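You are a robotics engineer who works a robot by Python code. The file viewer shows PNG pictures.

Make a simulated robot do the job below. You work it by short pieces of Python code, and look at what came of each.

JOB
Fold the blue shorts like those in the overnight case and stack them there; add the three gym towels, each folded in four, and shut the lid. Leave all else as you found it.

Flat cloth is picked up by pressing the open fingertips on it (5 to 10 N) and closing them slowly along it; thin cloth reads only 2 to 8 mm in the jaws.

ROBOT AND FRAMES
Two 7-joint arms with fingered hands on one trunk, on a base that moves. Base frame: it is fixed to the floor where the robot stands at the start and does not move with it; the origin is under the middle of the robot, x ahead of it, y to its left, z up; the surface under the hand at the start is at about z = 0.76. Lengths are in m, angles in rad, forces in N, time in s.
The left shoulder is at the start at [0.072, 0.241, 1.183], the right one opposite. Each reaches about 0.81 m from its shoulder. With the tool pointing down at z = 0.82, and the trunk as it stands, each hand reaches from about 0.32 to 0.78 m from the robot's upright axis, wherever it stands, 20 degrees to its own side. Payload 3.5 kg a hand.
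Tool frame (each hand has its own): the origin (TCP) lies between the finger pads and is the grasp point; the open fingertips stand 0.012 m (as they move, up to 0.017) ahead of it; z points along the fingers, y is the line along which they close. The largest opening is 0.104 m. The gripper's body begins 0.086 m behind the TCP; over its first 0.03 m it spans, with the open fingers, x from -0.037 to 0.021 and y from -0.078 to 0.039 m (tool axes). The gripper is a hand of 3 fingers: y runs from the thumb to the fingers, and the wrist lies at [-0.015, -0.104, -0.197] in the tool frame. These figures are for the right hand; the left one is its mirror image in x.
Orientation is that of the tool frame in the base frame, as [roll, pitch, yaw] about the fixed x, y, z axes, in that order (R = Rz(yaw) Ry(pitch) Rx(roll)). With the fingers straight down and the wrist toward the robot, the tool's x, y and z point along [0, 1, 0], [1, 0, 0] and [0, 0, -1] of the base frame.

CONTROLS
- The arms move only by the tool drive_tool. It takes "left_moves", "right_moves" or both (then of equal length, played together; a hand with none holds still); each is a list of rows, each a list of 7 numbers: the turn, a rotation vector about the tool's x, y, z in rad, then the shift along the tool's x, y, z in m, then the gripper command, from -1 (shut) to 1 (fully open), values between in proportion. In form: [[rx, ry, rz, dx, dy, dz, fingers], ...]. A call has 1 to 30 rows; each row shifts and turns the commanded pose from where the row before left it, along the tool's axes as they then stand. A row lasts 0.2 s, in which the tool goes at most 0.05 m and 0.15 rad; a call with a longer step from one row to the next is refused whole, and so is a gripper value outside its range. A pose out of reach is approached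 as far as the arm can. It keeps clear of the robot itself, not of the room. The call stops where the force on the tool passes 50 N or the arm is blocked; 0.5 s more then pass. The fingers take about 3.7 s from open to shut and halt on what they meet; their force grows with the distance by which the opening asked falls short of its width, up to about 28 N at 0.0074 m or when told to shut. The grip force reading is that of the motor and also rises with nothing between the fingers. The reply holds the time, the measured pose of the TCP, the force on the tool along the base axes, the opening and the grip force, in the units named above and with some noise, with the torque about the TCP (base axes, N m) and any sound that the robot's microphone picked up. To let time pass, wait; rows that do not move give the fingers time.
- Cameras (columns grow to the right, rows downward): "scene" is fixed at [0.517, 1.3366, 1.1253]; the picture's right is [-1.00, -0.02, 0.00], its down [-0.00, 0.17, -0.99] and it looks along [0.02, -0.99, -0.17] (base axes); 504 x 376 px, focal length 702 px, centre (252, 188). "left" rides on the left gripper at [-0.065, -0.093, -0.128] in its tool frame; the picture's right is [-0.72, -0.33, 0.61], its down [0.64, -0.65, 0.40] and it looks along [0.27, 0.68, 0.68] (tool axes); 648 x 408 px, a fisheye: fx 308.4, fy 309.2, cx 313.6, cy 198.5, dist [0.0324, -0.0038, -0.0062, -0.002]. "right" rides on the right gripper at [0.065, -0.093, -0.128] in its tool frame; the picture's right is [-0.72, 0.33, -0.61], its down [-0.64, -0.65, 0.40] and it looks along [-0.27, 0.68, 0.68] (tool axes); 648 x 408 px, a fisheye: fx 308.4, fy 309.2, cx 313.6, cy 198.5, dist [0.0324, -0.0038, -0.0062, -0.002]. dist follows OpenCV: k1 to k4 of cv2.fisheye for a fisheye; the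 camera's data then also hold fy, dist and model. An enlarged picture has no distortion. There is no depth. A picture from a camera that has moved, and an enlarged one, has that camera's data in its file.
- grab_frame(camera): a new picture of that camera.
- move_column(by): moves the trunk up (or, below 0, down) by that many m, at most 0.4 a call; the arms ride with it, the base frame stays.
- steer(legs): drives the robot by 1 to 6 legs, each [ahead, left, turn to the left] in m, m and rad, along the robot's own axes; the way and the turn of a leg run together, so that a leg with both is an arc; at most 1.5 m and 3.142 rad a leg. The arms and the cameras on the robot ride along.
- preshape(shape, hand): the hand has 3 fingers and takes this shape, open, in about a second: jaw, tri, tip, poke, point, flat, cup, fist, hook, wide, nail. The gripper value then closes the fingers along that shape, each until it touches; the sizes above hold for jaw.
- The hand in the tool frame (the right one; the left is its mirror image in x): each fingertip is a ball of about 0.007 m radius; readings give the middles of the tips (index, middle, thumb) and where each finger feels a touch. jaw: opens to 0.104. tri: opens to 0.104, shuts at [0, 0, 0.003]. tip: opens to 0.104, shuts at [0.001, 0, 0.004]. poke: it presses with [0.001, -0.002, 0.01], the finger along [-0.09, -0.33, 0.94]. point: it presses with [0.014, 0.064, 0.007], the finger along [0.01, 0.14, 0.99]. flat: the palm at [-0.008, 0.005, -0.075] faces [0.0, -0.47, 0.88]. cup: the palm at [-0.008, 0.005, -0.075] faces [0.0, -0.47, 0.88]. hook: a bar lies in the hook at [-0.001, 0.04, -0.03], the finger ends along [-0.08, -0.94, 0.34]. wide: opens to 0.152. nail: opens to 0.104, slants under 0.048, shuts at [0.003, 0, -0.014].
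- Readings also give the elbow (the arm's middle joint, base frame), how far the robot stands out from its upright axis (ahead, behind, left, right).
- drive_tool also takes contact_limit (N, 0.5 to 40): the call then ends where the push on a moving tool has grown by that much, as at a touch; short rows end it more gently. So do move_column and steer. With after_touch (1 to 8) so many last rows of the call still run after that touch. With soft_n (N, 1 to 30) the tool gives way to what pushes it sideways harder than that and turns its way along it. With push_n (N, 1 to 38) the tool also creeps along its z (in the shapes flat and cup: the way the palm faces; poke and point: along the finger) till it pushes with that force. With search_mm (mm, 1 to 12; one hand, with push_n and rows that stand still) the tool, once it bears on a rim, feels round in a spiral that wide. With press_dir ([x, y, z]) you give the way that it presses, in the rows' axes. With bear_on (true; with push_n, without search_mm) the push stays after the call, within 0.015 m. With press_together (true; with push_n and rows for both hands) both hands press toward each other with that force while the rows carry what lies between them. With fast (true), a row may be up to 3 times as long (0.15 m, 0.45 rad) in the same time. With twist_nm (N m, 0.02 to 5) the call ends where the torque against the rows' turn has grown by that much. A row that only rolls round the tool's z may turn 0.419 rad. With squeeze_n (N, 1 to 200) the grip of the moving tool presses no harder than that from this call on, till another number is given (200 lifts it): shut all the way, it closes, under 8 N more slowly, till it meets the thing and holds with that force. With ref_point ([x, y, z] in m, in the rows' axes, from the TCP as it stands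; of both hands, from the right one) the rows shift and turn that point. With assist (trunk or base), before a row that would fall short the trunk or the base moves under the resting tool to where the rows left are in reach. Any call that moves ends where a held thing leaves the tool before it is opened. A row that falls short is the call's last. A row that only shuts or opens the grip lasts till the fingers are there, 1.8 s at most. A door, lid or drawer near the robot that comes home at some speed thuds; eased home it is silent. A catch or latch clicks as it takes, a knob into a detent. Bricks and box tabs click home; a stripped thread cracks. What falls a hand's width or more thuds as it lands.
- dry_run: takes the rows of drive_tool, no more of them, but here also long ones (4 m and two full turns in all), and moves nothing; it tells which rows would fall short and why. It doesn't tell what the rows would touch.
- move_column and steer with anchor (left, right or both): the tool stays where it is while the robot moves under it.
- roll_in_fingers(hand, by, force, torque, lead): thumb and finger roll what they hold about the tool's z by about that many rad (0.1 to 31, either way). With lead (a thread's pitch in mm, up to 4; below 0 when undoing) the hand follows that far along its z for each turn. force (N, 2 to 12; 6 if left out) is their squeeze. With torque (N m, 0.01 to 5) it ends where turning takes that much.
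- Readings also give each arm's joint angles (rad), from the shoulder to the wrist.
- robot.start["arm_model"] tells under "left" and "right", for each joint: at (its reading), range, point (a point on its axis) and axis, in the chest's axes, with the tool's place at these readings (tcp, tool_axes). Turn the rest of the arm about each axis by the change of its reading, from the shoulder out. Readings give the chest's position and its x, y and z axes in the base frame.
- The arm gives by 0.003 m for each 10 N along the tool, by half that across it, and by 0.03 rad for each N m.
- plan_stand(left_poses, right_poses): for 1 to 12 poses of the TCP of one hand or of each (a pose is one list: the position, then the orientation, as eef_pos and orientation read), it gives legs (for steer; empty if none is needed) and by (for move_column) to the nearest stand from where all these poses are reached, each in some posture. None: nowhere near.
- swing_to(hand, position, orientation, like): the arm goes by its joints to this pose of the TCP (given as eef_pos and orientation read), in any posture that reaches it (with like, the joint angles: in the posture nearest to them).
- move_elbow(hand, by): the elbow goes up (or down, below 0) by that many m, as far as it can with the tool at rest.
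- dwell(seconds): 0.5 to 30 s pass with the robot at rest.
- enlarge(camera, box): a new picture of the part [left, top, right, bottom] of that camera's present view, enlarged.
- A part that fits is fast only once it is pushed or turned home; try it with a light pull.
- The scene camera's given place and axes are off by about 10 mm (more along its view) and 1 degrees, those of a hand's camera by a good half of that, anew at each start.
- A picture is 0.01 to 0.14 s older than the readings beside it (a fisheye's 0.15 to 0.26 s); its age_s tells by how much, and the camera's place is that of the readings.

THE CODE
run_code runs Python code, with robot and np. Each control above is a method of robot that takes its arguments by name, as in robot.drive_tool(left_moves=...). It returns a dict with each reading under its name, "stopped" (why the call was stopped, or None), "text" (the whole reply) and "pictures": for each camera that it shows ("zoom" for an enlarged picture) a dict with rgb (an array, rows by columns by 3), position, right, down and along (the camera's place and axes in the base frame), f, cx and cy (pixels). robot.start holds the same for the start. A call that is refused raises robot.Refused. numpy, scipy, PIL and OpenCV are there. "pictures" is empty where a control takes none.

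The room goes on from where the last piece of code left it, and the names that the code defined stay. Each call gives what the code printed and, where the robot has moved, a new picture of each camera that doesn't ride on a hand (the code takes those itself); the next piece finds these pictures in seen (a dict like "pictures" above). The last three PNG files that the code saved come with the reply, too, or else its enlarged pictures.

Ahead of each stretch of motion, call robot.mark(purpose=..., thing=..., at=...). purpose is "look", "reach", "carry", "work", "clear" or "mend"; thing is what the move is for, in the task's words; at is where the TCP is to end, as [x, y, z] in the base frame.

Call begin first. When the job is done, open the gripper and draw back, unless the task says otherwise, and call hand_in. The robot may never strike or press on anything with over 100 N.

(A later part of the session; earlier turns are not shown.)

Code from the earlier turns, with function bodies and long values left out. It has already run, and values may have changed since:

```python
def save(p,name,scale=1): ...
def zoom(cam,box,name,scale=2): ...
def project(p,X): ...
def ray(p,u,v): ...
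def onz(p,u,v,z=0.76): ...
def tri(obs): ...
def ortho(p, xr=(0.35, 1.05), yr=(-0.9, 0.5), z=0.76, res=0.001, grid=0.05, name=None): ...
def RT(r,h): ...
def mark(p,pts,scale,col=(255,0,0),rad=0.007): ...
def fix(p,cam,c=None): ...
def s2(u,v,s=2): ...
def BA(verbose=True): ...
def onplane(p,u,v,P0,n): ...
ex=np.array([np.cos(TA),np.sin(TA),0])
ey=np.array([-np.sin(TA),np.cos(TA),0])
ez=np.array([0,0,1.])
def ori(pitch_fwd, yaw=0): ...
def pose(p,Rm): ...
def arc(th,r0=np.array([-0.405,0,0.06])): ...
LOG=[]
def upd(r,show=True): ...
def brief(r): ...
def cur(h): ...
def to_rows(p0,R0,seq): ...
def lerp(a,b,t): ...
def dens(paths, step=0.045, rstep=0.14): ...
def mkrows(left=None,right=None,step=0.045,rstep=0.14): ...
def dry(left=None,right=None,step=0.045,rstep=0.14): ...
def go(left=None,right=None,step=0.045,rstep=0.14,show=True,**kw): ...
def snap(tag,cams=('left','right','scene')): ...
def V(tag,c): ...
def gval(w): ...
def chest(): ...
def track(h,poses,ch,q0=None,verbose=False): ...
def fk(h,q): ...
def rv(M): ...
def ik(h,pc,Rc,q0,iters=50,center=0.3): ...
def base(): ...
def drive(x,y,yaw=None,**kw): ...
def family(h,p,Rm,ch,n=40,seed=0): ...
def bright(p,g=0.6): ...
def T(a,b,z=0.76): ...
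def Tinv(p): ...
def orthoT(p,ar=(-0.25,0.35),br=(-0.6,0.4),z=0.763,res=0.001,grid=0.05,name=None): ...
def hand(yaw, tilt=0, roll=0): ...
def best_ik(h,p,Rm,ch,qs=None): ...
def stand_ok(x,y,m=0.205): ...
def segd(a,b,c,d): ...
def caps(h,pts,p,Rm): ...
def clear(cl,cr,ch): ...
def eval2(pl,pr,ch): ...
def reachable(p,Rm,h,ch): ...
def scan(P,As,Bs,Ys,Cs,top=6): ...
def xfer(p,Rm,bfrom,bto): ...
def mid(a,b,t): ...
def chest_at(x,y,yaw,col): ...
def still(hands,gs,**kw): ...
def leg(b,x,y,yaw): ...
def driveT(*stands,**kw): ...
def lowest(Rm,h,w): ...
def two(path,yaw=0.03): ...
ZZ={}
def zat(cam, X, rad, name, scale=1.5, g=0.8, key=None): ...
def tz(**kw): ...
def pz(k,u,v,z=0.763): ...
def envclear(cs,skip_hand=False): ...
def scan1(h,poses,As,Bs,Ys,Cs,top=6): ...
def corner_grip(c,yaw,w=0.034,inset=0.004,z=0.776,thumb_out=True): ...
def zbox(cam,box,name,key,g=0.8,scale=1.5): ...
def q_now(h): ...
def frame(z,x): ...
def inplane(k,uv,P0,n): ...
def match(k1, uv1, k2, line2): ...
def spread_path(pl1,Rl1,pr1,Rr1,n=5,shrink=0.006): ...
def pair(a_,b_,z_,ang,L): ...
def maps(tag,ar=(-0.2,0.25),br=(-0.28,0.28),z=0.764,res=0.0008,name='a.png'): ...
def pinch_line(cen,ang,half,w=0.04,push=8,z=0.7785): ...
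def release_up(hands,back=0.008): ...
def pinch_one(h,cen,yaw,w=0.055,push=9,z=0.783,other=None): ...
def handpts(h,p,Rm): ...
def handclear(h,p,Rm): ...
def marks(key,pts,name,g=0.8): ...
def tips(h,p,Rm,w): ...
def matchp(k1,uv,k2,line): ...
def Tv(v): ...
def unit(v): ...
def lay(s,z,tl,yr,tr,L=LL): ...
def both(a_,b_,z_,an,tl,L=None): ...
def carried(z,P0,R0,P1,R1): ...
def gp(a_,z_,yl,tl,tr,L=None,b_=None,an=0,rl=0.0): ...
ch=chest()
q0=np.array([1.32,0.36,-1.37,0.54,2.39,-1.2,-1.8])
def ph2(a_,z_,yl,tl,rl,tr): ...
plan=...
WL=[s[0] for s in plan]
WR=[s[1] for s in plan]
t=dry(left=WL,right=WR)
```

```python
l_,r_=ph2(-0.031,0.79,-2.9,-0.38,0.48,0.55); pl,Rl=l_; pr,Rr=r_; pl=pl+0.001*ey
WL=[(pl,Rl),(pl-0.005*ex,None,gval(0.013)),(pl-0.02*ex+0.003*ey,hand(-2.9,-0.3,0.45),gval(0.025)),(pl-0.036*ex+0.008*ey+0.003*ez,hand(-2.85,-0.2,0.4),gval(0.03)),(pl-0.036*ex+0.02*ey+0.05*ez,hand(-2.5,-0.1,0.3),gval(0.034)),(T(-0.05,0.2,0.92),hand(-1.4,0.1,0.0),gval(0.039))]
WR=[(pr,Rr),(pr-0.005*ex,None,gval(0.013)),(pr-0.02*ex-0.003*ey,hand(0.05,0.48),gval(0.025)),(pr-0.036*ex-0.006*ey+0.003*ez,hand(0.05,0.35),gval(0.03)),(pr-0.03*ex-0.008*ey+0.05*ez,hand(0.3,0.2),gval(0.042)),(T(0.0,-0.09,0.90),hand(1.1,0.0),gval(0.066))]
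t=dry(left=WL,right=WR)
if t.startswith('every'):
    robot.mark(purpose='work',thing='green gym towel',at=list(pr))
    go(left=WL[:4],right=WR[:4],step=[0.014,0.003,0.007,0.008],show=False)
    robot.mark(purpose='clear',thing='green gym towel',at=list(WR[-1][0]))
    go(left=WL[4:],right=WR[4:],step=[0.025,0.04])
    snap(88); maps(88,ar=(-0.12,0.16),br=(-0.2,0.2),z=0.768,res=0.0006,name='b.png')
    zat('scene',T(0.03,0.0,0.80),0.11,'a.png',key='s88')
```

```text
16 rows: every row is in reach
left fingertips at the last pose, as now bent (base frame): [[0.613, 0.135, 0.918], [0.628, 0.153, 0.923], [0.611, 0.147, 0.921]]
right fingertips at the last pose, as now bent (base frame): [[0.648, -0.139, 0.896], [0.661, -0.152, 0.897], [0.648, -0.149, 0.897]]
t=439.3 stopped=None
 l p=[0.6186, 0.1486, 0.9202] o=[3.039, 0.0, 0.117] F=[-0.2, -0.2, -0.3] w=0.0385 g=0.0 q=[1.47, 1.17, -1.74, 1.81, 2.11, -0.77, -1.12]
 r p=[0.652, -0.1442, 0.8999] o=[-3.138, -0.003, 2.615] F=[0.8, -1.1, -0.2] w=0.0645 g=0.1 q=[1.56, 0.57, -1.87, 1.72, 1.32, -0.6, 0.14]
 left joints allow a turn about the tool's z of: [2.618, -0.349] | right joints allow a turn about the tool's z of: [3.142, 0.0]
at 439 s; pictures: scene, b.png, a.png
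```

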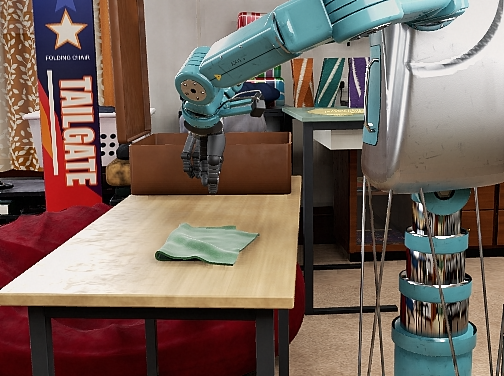

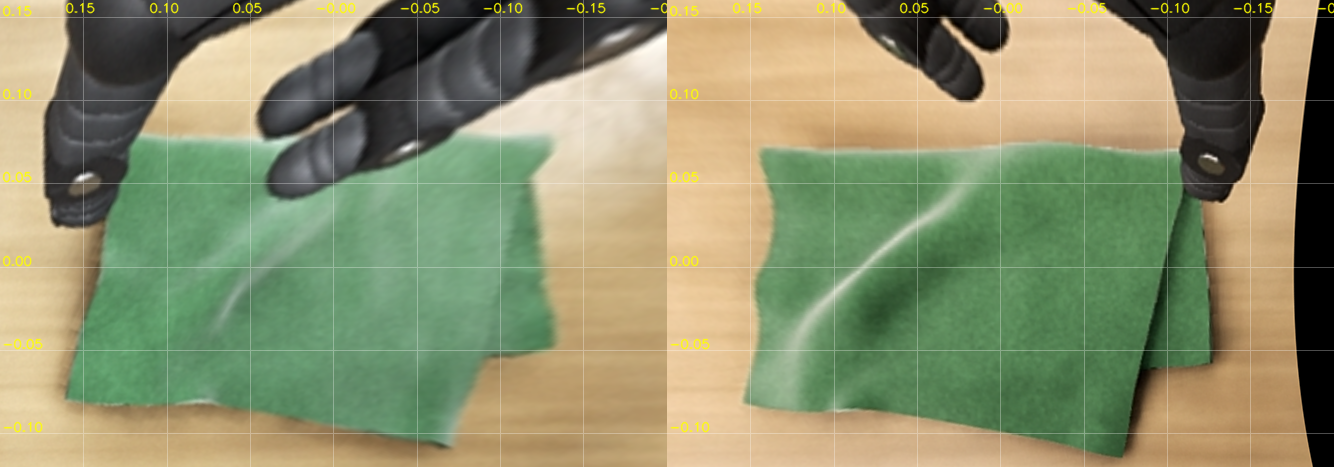

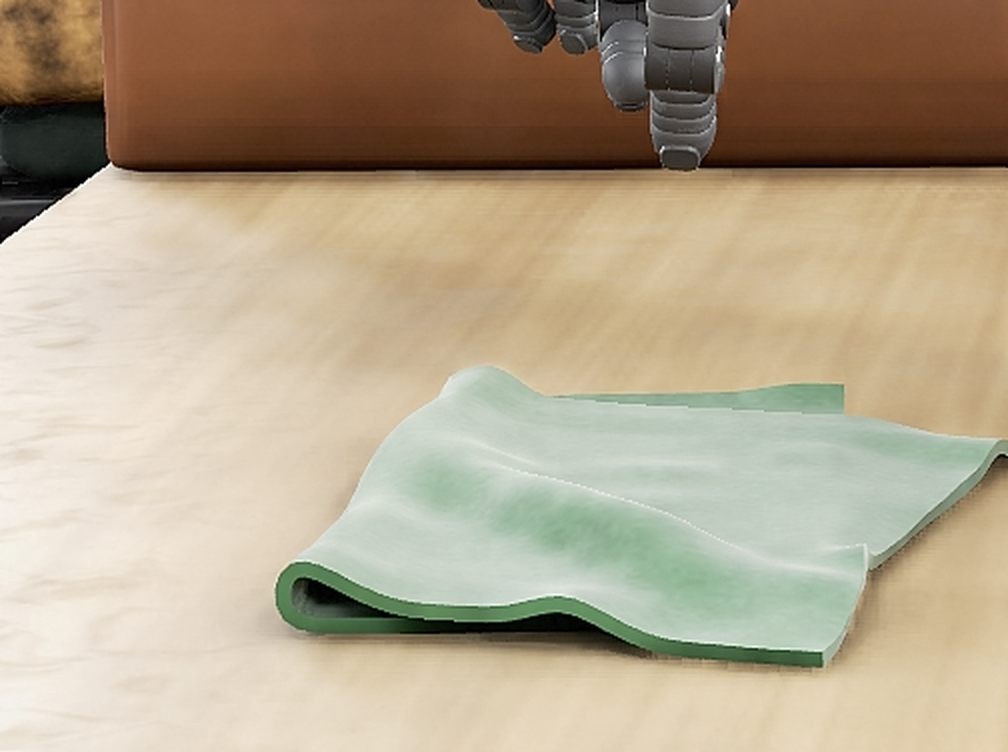

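```python
for l in LOG[-2:]:
    print([x for x in l.split('\n') if x.startswith('t:') or 'width' in x or 'fingertips' in x or 'grasp' in x or 'eef_pos' in x or 'touch' in x or 'stop' in x])
zat('left',T(-0.05,0.12,0.77),0.075,'a.png',key='l88',g=0.7)
zat('right',T(-0.075,-0.075,0.77),0.075,'b.png',key='r88',g=0.7)
zat('scene',T(-0.05,0.08,0.78),0.075,'c.png',key='s88b',g=0.7)
```

```text
['t: 436.4', 'left_eef_pos: [0.5931, 0.0573, 0.794]', 'left_gripper_width: 0.029', 'left_grasp_force: 0.2', 'left_fingertips: [[-0.0055, 0.0211, 0.0036], [0.0117, 0.0226, 0.0035], [0.0001, -0.0222, 0.0036]]', 'right_eef_pos: [0.5873, -0.17, 0.7928]', 'right_gripper_width: 0.0304', 'right_grasp_force: 0.0', 'right_fingertips: [[0.0057, 0.0218, 0.0034], [-0.0106, 0.022, 0.0038], [0.0002, -0.0234, 0.0031]]']
['t: 439.3', 'left_eef_pos: [0.6186, 0.1486, 0.9202]', 'left_gripper_width: 0.0385', 'left_grasp_force: 0.0', 'left_fingertips: [[-0.0054, 0.0269, 0.0044], [0.0107, 0.0271, 0.0037], [0.0, -0.0269, 0.003]]', 'right_eef_pos: [0.652, -0.1442, 0.8999]', 'right_gripper_width: 0.0645', 'right_grasp_force: 0.1', 'right_fingertips: [[0.0056, 0.0405, 0.0039], [-0.0113, 0.0403, 0.005], [-0.0003, -0.0415, 0.0028]]']
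at 439 s; pictures: a.png, b.png, c.png
```

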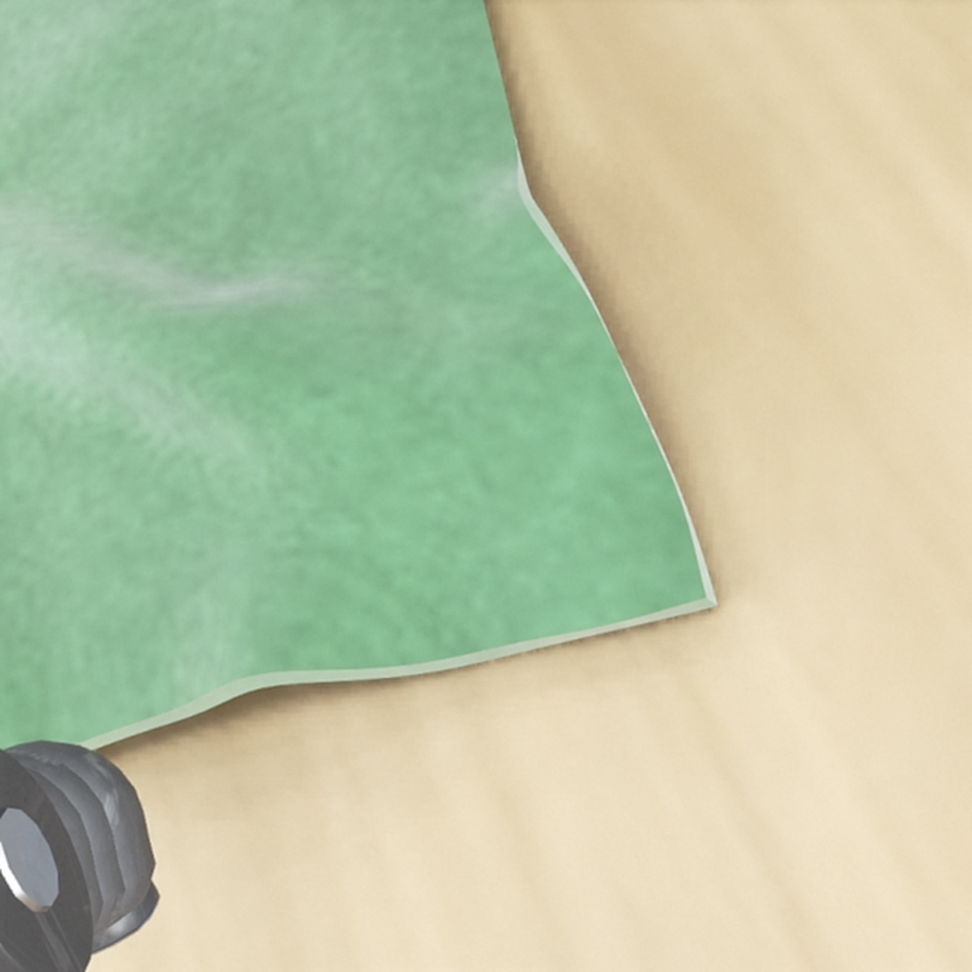

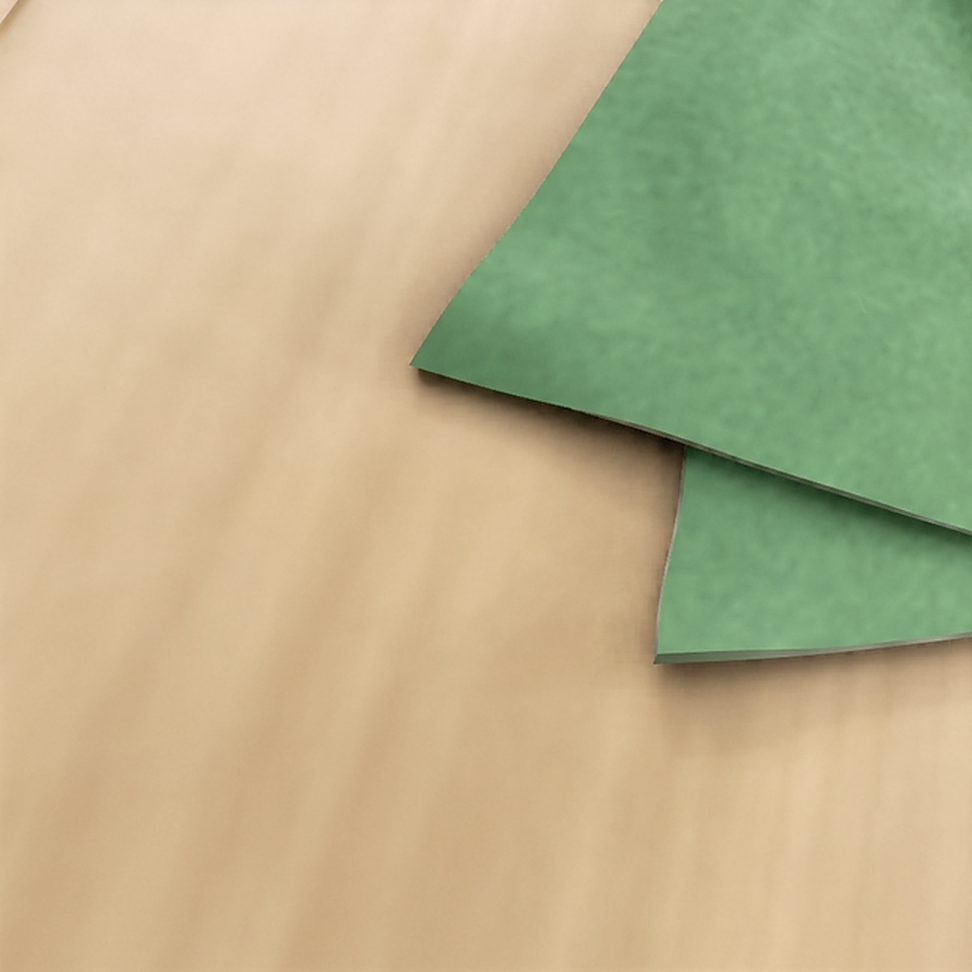

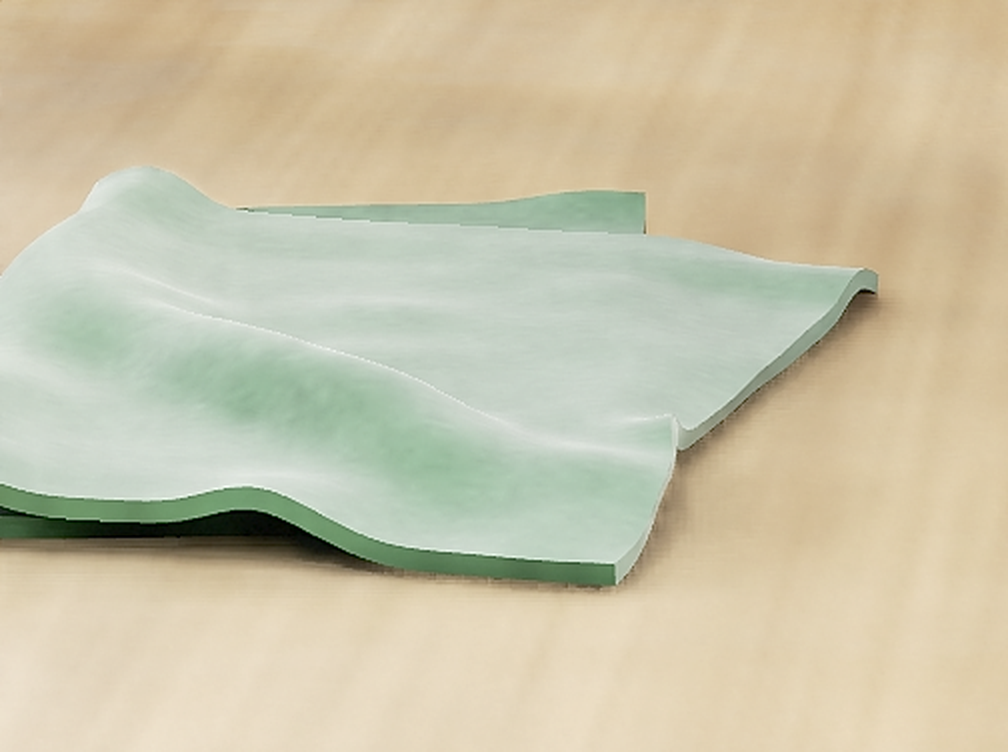

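```python
cl,e1=tz(l88=(712,600),s88b=(616,570)); cr,e2=tz(r88=(413,367),s88b=(877,282)); cb,e3=tz(r88=(657,657),s88b=(645,196)); print(cl,e1,cr,e2,cb,e3)
GL,RgL,g=corner_grip(cl,-0.44,w=0.041,inset=0.005); GR,RgR,g=corner_grip(cr,0.86,w=0.041,inset=0.005)
print([Tinv(q).round(3) for q in tips('left',GL,RgL,0.041)],[Tinv(q).round(3) for q in tips('right',GR,RgR,0.041)])
marks('l88',[np.array([*q[:2],0.765]) for q in tips('left',GL,RgL,0.041)],'a.png',g=0.7)
marks('r88',[np.array([*q[:2],0.765]) for q in tips('right',GR,RgR,0.041)],'b.png',g=0.7)
WL=[(GL+0.05*ez,RgL,g),(GL+0.02*ez,),(GL+0.004*ez,)]; WR=[(GR+0.05*ez,RgR,g),(GR+0.02*ez,),(GR+0.004*ez,)]
t=dry(left=WL,right=WR); print(eval2((GL,RgL),(GR,RgR),chest())[:2])
```

```text
[-0.0789  0.1597  0.7641] 0.0001 [-0.113  -0.0723  0.7625] 0.0008 [-0.0564 -0.1264  0.7691] 0.0006
[array([-0.027,  0.129,  0.772]), array([-0.019,  0.144,  0.772]), array([-0.075,  0.158,  0.773])] [array([-0.078, -0.023,  0.772]), array([-0.065, -0.034,  0.772]), array([-0.11 , -0.069,  0.773])]
9 rows: every row is in reach
left fingertips at the last pose, as now bent (base frame): [[0.637, 0.075, 0.776], [0.645, 0.09, 0.776], [0.592, 0.106, 0.777]]
right fingertips at the last pose, as now bent (base frame): [[0.587, -0.063, 0.776], [0.6, -0.075, 0.776], [0.535, -0.125, 0.777]]
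(np.float64(0.612786399083711), np.float64(0.100417422612426))
at 439 s; pictures: scene, a.png, b.png
```

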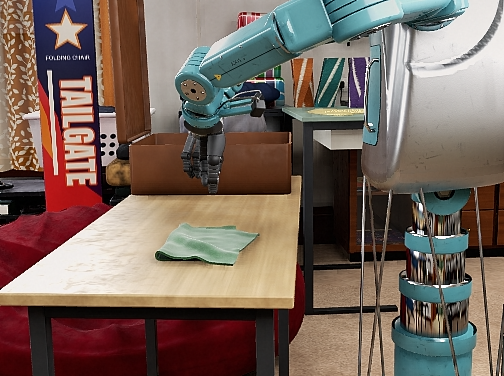

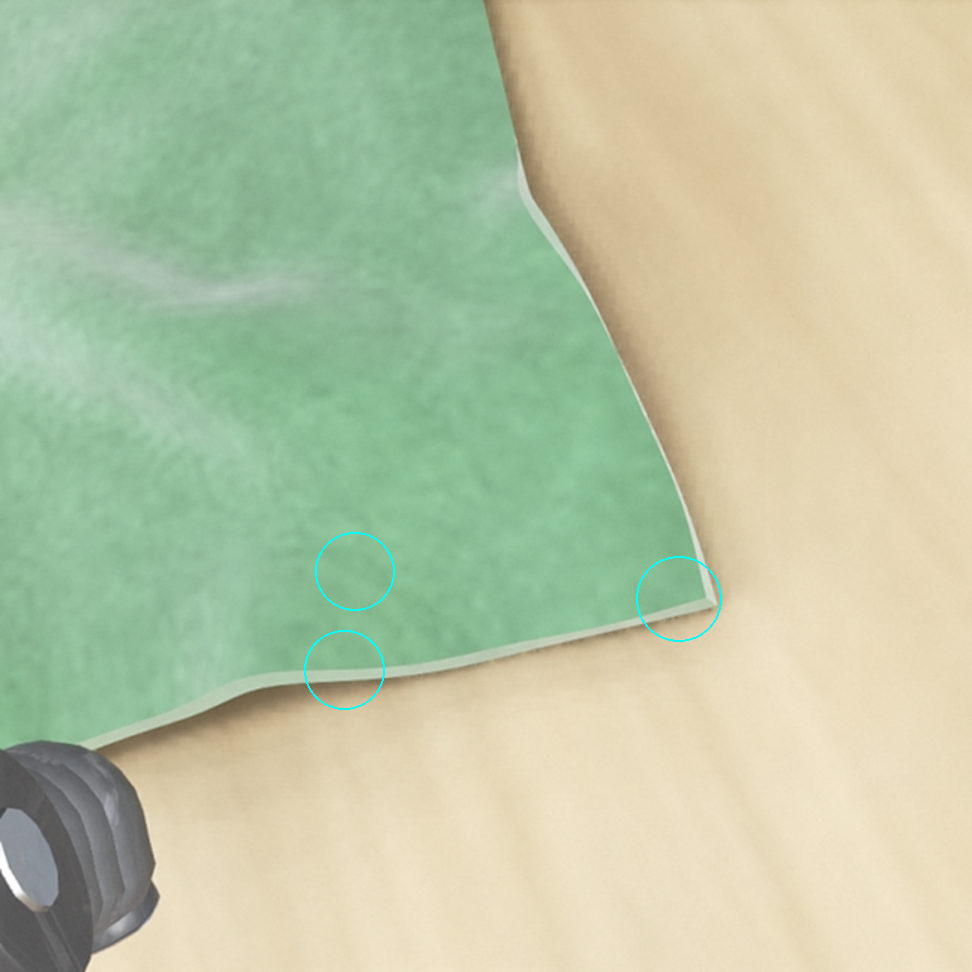

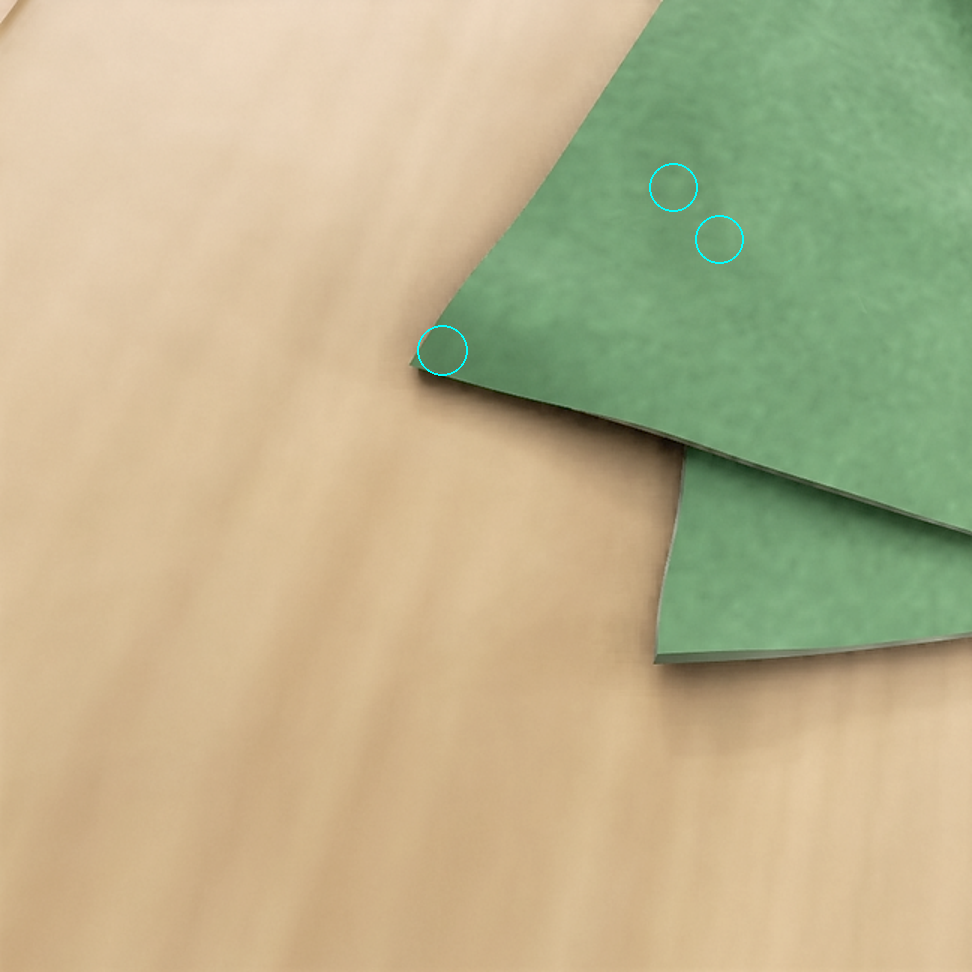

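```python
print([np.round(Tinv(onz(ZZ['s88b'],*s2(*uv,2),0.76)),3) for uv in [(20,538),(150,537)]])
GL,RgL,g=corner_grip((cl[0]+0.001,cl[1]-0.003),-0.40,w=0.041,inset=0.007); GR,RgR,g=corner_grip(cr,0.90,w=0.041,inset=0.008)
print([Tinv(q).round(3) for q in tips('left',GL,RgL,0.041)],[Tinv(q).round(3) for q in tips('right',GR,RgR,0.041)])
WL=[(GL+0.05*ez,RgL,g),(GL+0.02*ez,),(GL+0.003*ez,)]; WR=[(GR+0.05*ez,RgR,g),(GR+0.02*ez,),(GR+0.003*ez,)]
robot.mark(purpose='mend',thing='green gym towel',at=list(GR))
go(left=WL,right=WR,step=[0.04,0.027,0.01],show=False)
still(['left','right'],[g]*5,push_n=8)
r=still(['left','right'],list(np.linspace(g,-1,10)[1:])+[-1],push_n=8); print([x for x in r['text'].split('\n') if 'fingertips' in x])
zat('left',cur('left')[0],0.06,'a.png',key='l89',g=0.7); zat('right',cur('right')[0],0.06,'b.png',key='r89',g=0.7)
zat('scene',T(-0.03,0.08,0.78),0.09,'c.png',key='s89',g=0.7)
```

```text
[array([0.041, 0.126, 0.76 ]), array([0.015, 0.124, 0.76 ])]
[array([-0.023,  0.127,  0.772]), array([-0.016,  0.142,  0.772]), array([-0.072,  0.154,  0.773])] [array([-0.078, -0.019,  0.772]), array([-0.065, -0.029,  0.772]), array([-0.108, -0.066,  0.773])]
t=443.6 stopped=None
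 l p=[0.62, 0.0901, 0.7752] o=[3.136, 0.004, 1.108] F=[-0.6, -0.6, 7.1] w=0.0414 g=0.0 q=[1.0, 0.89, -1.66, 1.89, 0.28, -0.76, 1.15]
 r p=[0.5652, -0.0921, 0.7748] o=[3.135, 0.003, 2.409] F=[0.3, -0.5, 6.9] w=0.0396 g=0.1 q=[1.1, 0.46, -1.8, 1.79, 0.41, -0.76, 0.88]
 left joints allow a turn about the tool's z of: [0.698, -2.443] | right joints allow a turn about the tool's z of: [1.92, -0.524]
t=447.9 stopped=None
 l p=[0.6191, 0.0916, 0.77] o=[-3.138, 0.002, 1.112] F=[-0.1, -0.3, 0.4] w=0.0044 g=28.2 q=[1.0, 0.88, -1.66, 1.88, 0.28, -0.76, 1.15]
 r p=[0.566, -0.0904, 0.7734] o=[3.133, 0.002, 2.412] F=[2.0, 1.4, 10.7] w=0.0079 g=28.2 q=[1.1, 0.46, -1.8, 1.78, 0.41, -0.75, 0.88]
 left joints allow a turn about the tool's z of: [0.698, -2.443] | right joints allow a turn about the tool's z of: [1.92, -0.524]
['left_fingertips: [[-0.0093, -0.0026, -0.001], [0.0105, 0.0025, 0.001], [-0.0017, 0.0116, -0.0069]]', 'right_fingertips: [[0.0138, 0.0056, 0.002], [-0.0112, 0.0104, 0.0023], [0.0052, -0.0077, 0.0011]]']
at 448 s; pictures: scene, a.png, b.png, c.png
```

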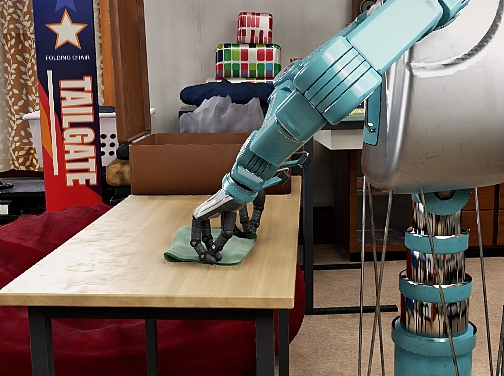

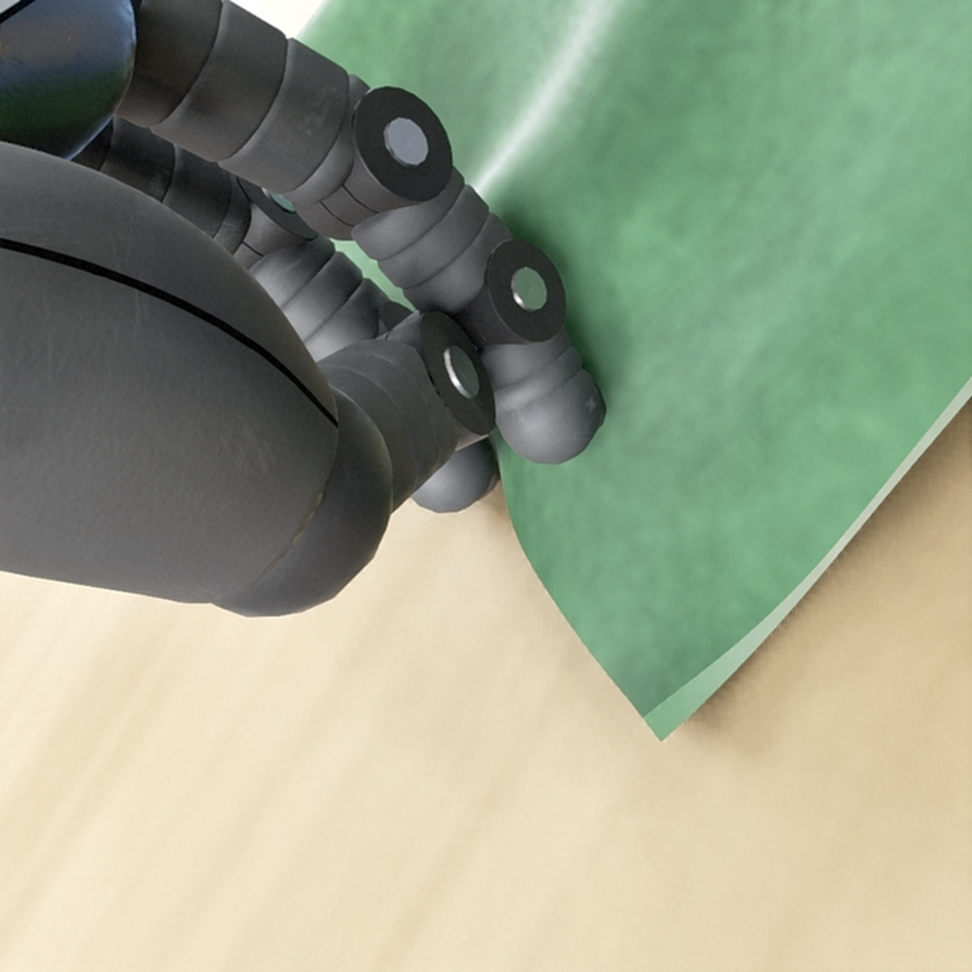

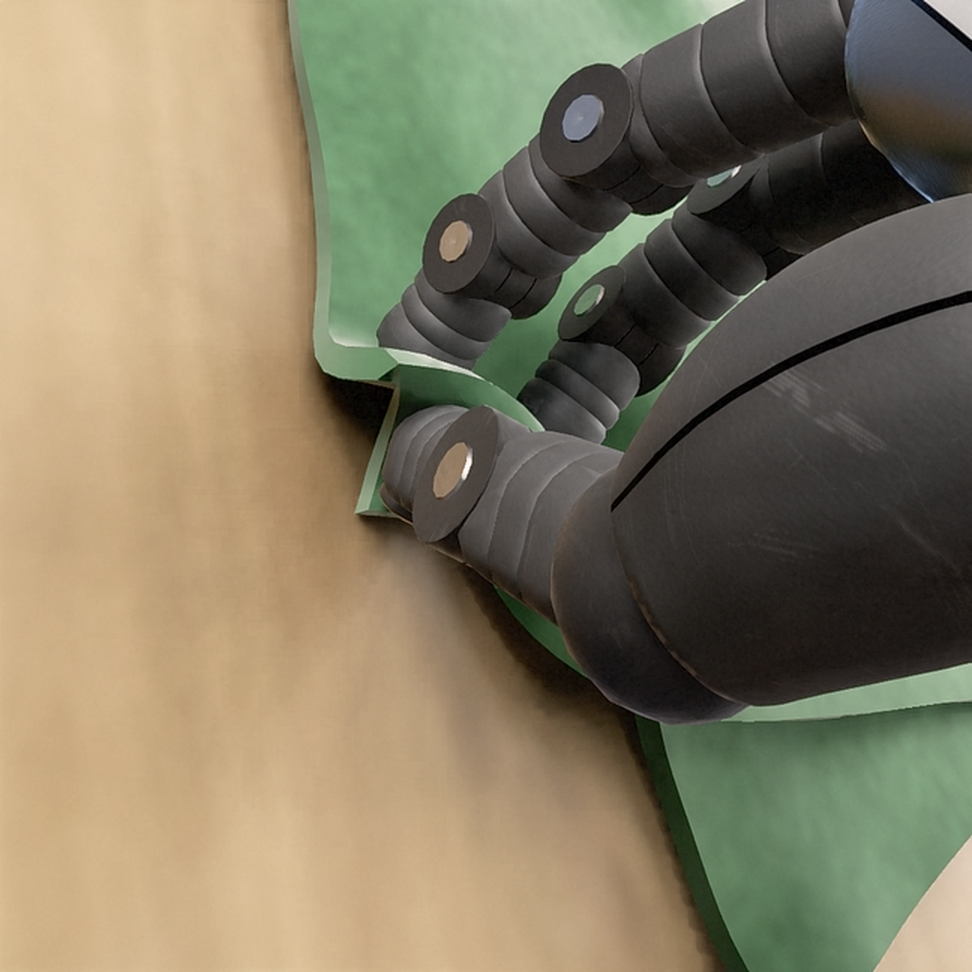

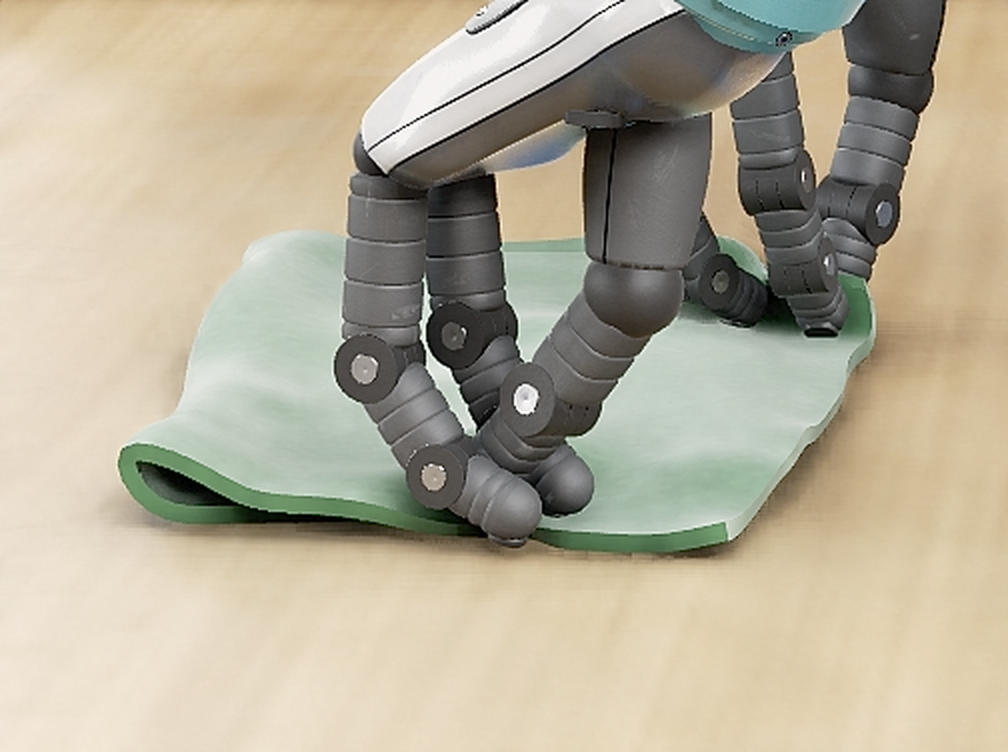

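```python
p,Rm=cur('left')
go(left=[(p+0.018*ez,None,-1),(p+0.045*ez-0.015*ex-0.01*ey,hand(-0.6),gval(0.042))],step=[0.01,0.007],show=False)
zat('left',T(-0.06,0.11,0.77),0.075,'a.png',key='l90',g=0.7)
zat('scene',T(-0.03,0.08,0.78),0.09,'c.png',key='s90',g=0.7)
snap(90); maps(90,ar=(-0.16,0.12),br=(-0.2,0.2),z=0.765,res=0.0006,name='b.png')
```

```text
at 450 s; pictures: scene, a.png, c.png, b.png
```

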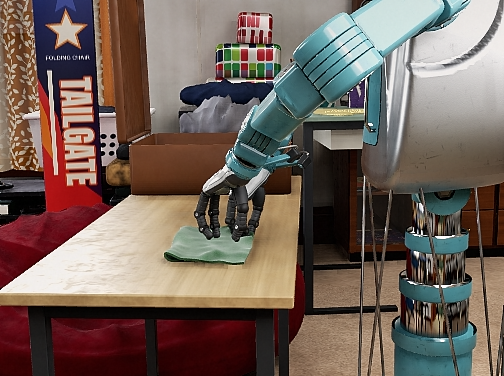

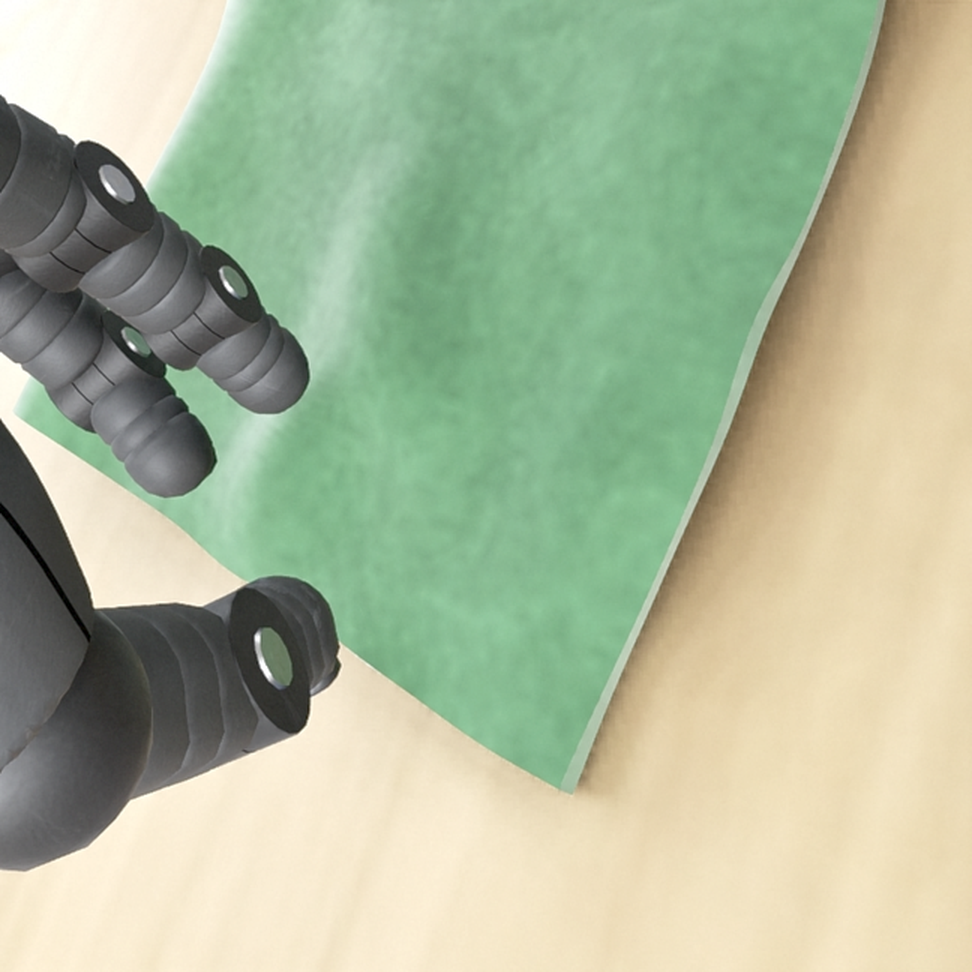

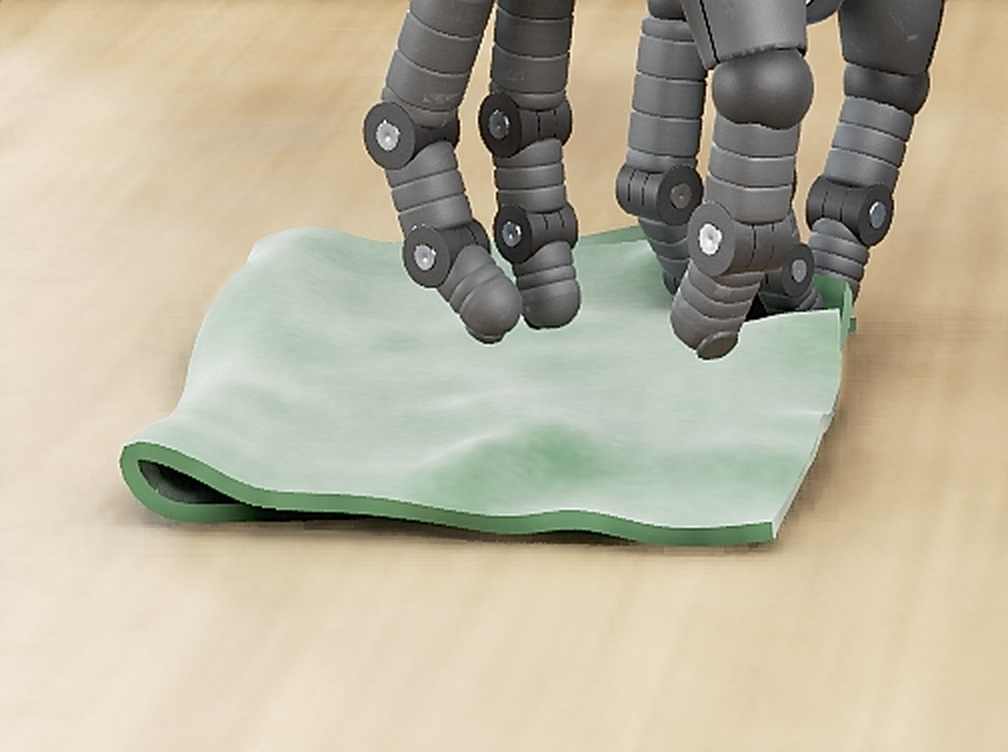

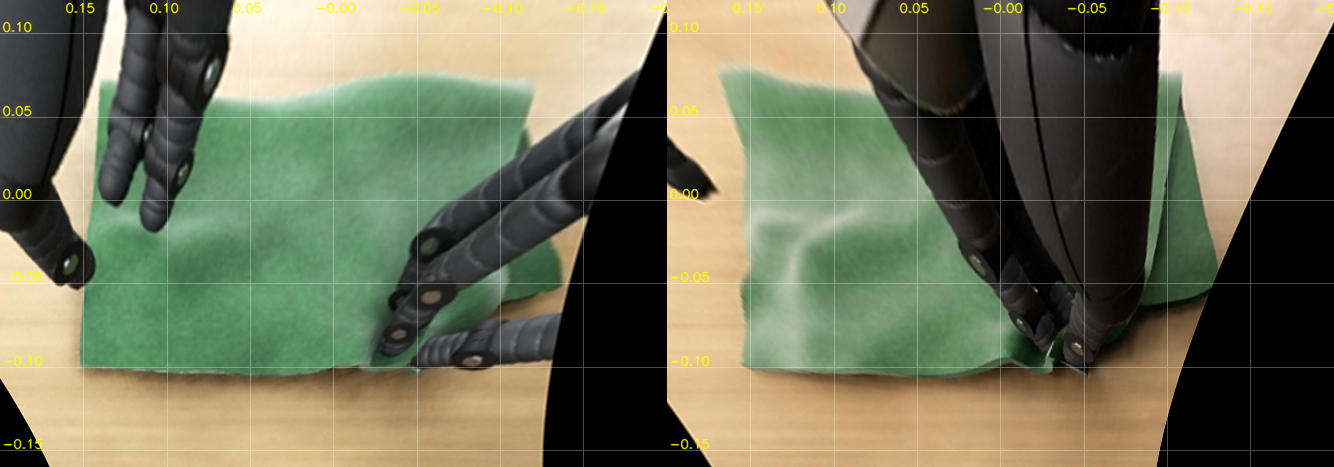

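```python
cl,e1=tz(l90=(568,790),s90=(775,528)); print(cl,e1)
GL,RgL,g=corner_grip(cl,-0.72,w=0.041,inset=0.009)
print([Tinv(q).round(3) for q in tips('left',GL,RgL,0.041)])
robot.mark(purpose='mend',thing='green gym towel',at=list(GL))
go(left=[(GL+0.02*ez,RgL,g),(GL+0.003*ez,)],step=[0.02,0.01],show=False)
still(['left'],[g]*5,push_n=8)
r=still(['left'],list(np.linspace(g,-1,10)[1:])+[-1],push_n=8); print([x for x in r['text'].split('\n') if 'fingertips' in x])
zat('left',cur('left')[0],0.06,'a.png',key='l91',g=0.7)
zat('scene',T(-0.03,0.08,0.78),0.09,'c.png',key='s91',g=0.7)
```

```text
[-0.0995  0.1517  0.7649] 0.0007
[array([-0.055,  0.105,  0.772]), array([-0.044,  0.117,  0.772]), array([-0.093,  0.146,  0.773])]
t=453.0 stopped=None
 l p=[0.5927, 0.0756, 0.7765] o=[3.133, 0.0, 0.792] F=[-0.4, -0.1, 7.1] w=0.0418 g=0.1 q=[1.06, 0.92, -1.75, 1.91, 0.42, -0.58, 0.83]
 r p=[0.5658, -0.091, 0.7735] o=[3.133, 0.002, 2.41] F=[1.2, 0.2, 10.4] w=0.0055 g=27.8 q=[1.1, 0.46, -1.8, 1.78, 0.42, -0.75, 0.88]
 left joints allow a turn about the tool's z of: [0.349, -1.92]
t=454.5 stopped=stopped in row 2 (left hand): the held thing left the tool; the commanded pose is now the measured one
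 l p=[0.593, 0.0745, 0.777] o=[3.131, 0.0, 0.791] F=[-1.6, 1.5, 6.8] w=0.0312 g=0.1 q=[1.06, 0.92, -1.74, 1.91, 0.41, -0.58, 0.83]
 r p=[0.5654, -0.0907, 0.7747] o=[3.131, 0.003, 2.412] F=[1.2, 0.1, 1.4] w=0.0053 g=28.4 q=[1.1, 0.46, -1.8, 1.78, 0.41, -0.75, 0.88]
 left joints allow a turn about the tool's z of: [0.524, -1.92] | stopped in row 2 (left hand): the held thing left the tool; the commanded pose is now the measured one
['left_fingertips: [[-0.0061, 0.0275, 0.0056], [0.0115, 0.0255, 0.0043], [-0.0007, -0.0237, 0.0034]]', 'right_fingertips: [[0.0066, 0.0089, 0.0028], [-0.0107, 0.0084, 0.0024], [0.0019, -0.0074, 0.0018]]']
at 455 s; pictures: scene, a.png, c.png
```

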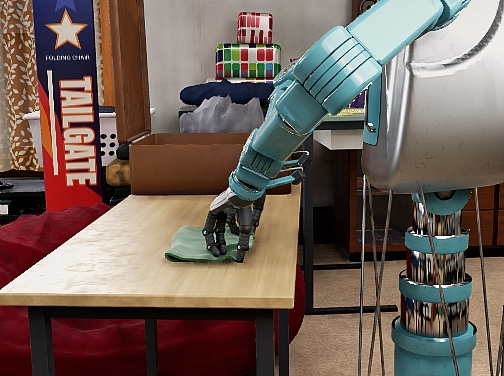

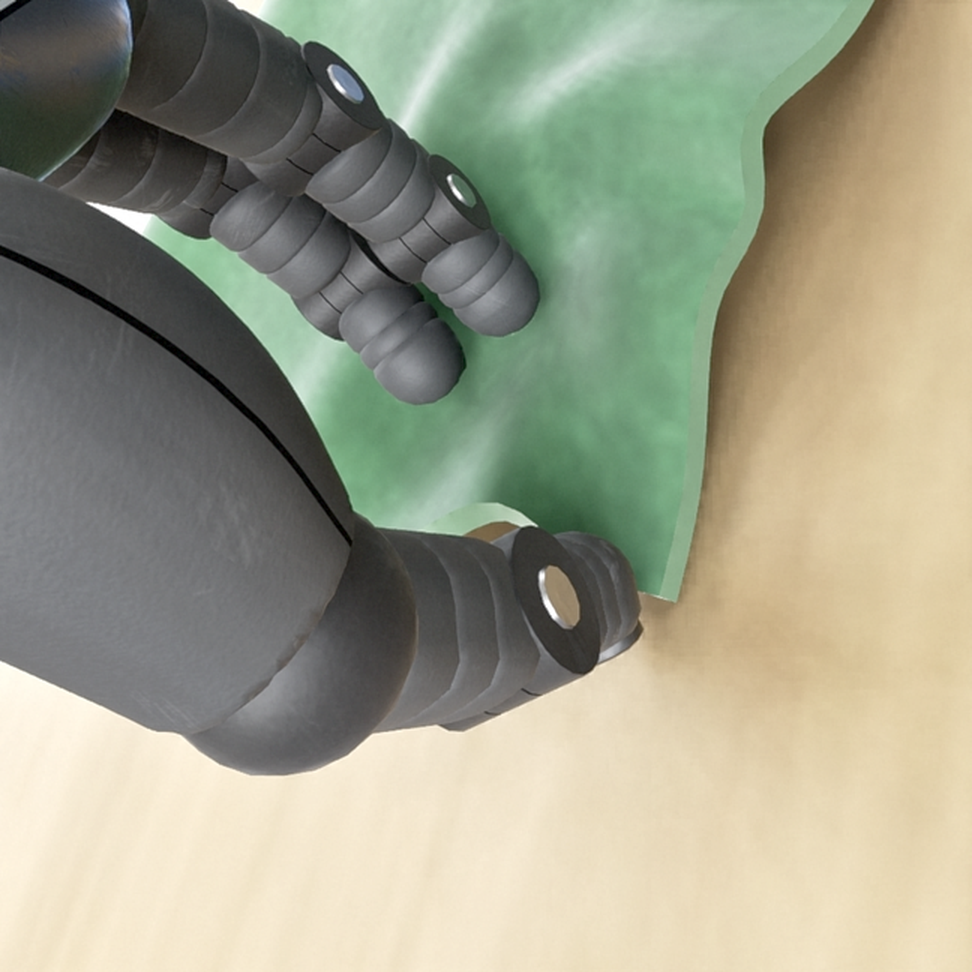

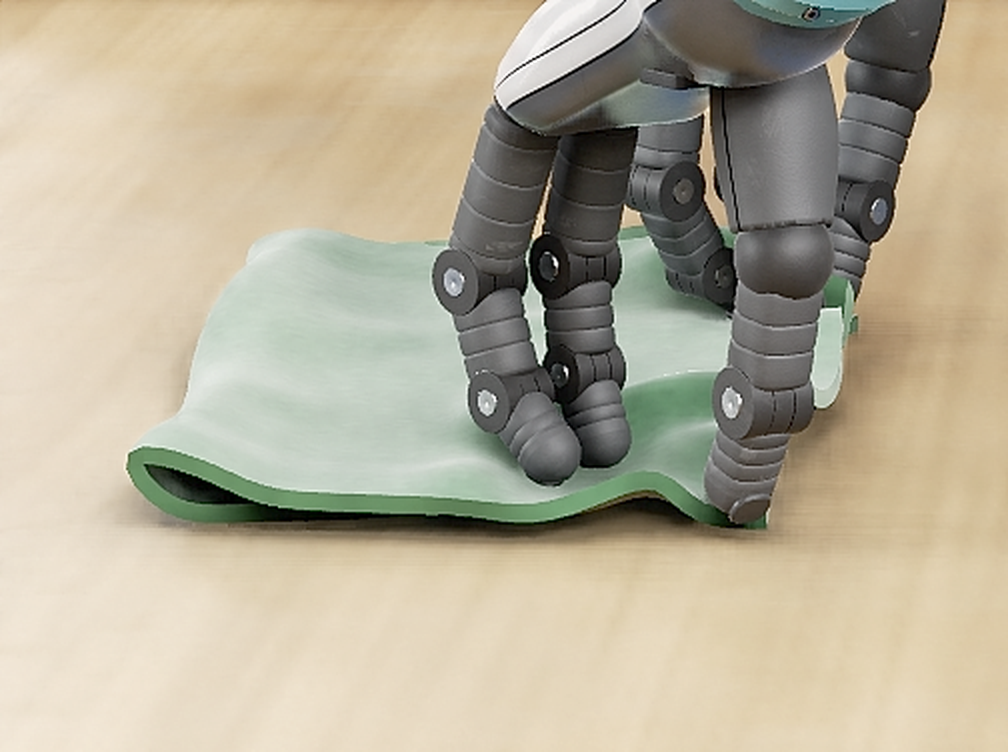

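```python
r=still(['left'],list(np.linspace(gval(0.031),-1,8)[1:])+[-1],push_n=8); print([x for x in r['text'].split('\n') if 'fingertips' in x])
zat('left',cur('left')[0],0.06,'a.png',key='l92',g=0.7)
zat('scene',T(-0.03,0.08,0.78),0.09,'c.png',key='s92',g=0.7)
```

```text
t=457.6 stopped=stopped in row 6 (left hand): the held thing left the tool; the commanded pose is now the measured one
 l p=[0.5935, 0.0732, 0.7754] o=[3.129, 0.002, 0.791] F=[0.0, -1.1, 2.6] w=0.0073 g=28.0 q=[1.06, 0.91, -1.74, 1.91, 0.41, -0.57, 0.83]
 r p=[0.5653, -0.0909, 0.775] o=[3.133, 0.002, 2.412] F=[0.7, 0.0, 1.7] w=0.0051 g=28.1 q=[1.1, 0.46, -1.8, 1.79, 0.41, -0.76, 0.88]
 left joints allow a turn about the tool's z of: [0.524, -1.92] | stopped in row 6 (left hand): the held thing left the tool; the commanded pose is now the measured one
['left_fingertips: [[-0.0063, 0.0084, 0.0018], [0.0106, 0.0064, 0.0019], [-0.0001, -0.0012, -0.0003]]', 'right_fingertips: [[0.0071, 0.0072, 0.0029], [-0.0107, 0.0084, 0.0024], [0.0019, -0.0074, 0.0018]]']
at 458 s; pictures: scene, a.png, c.png
```

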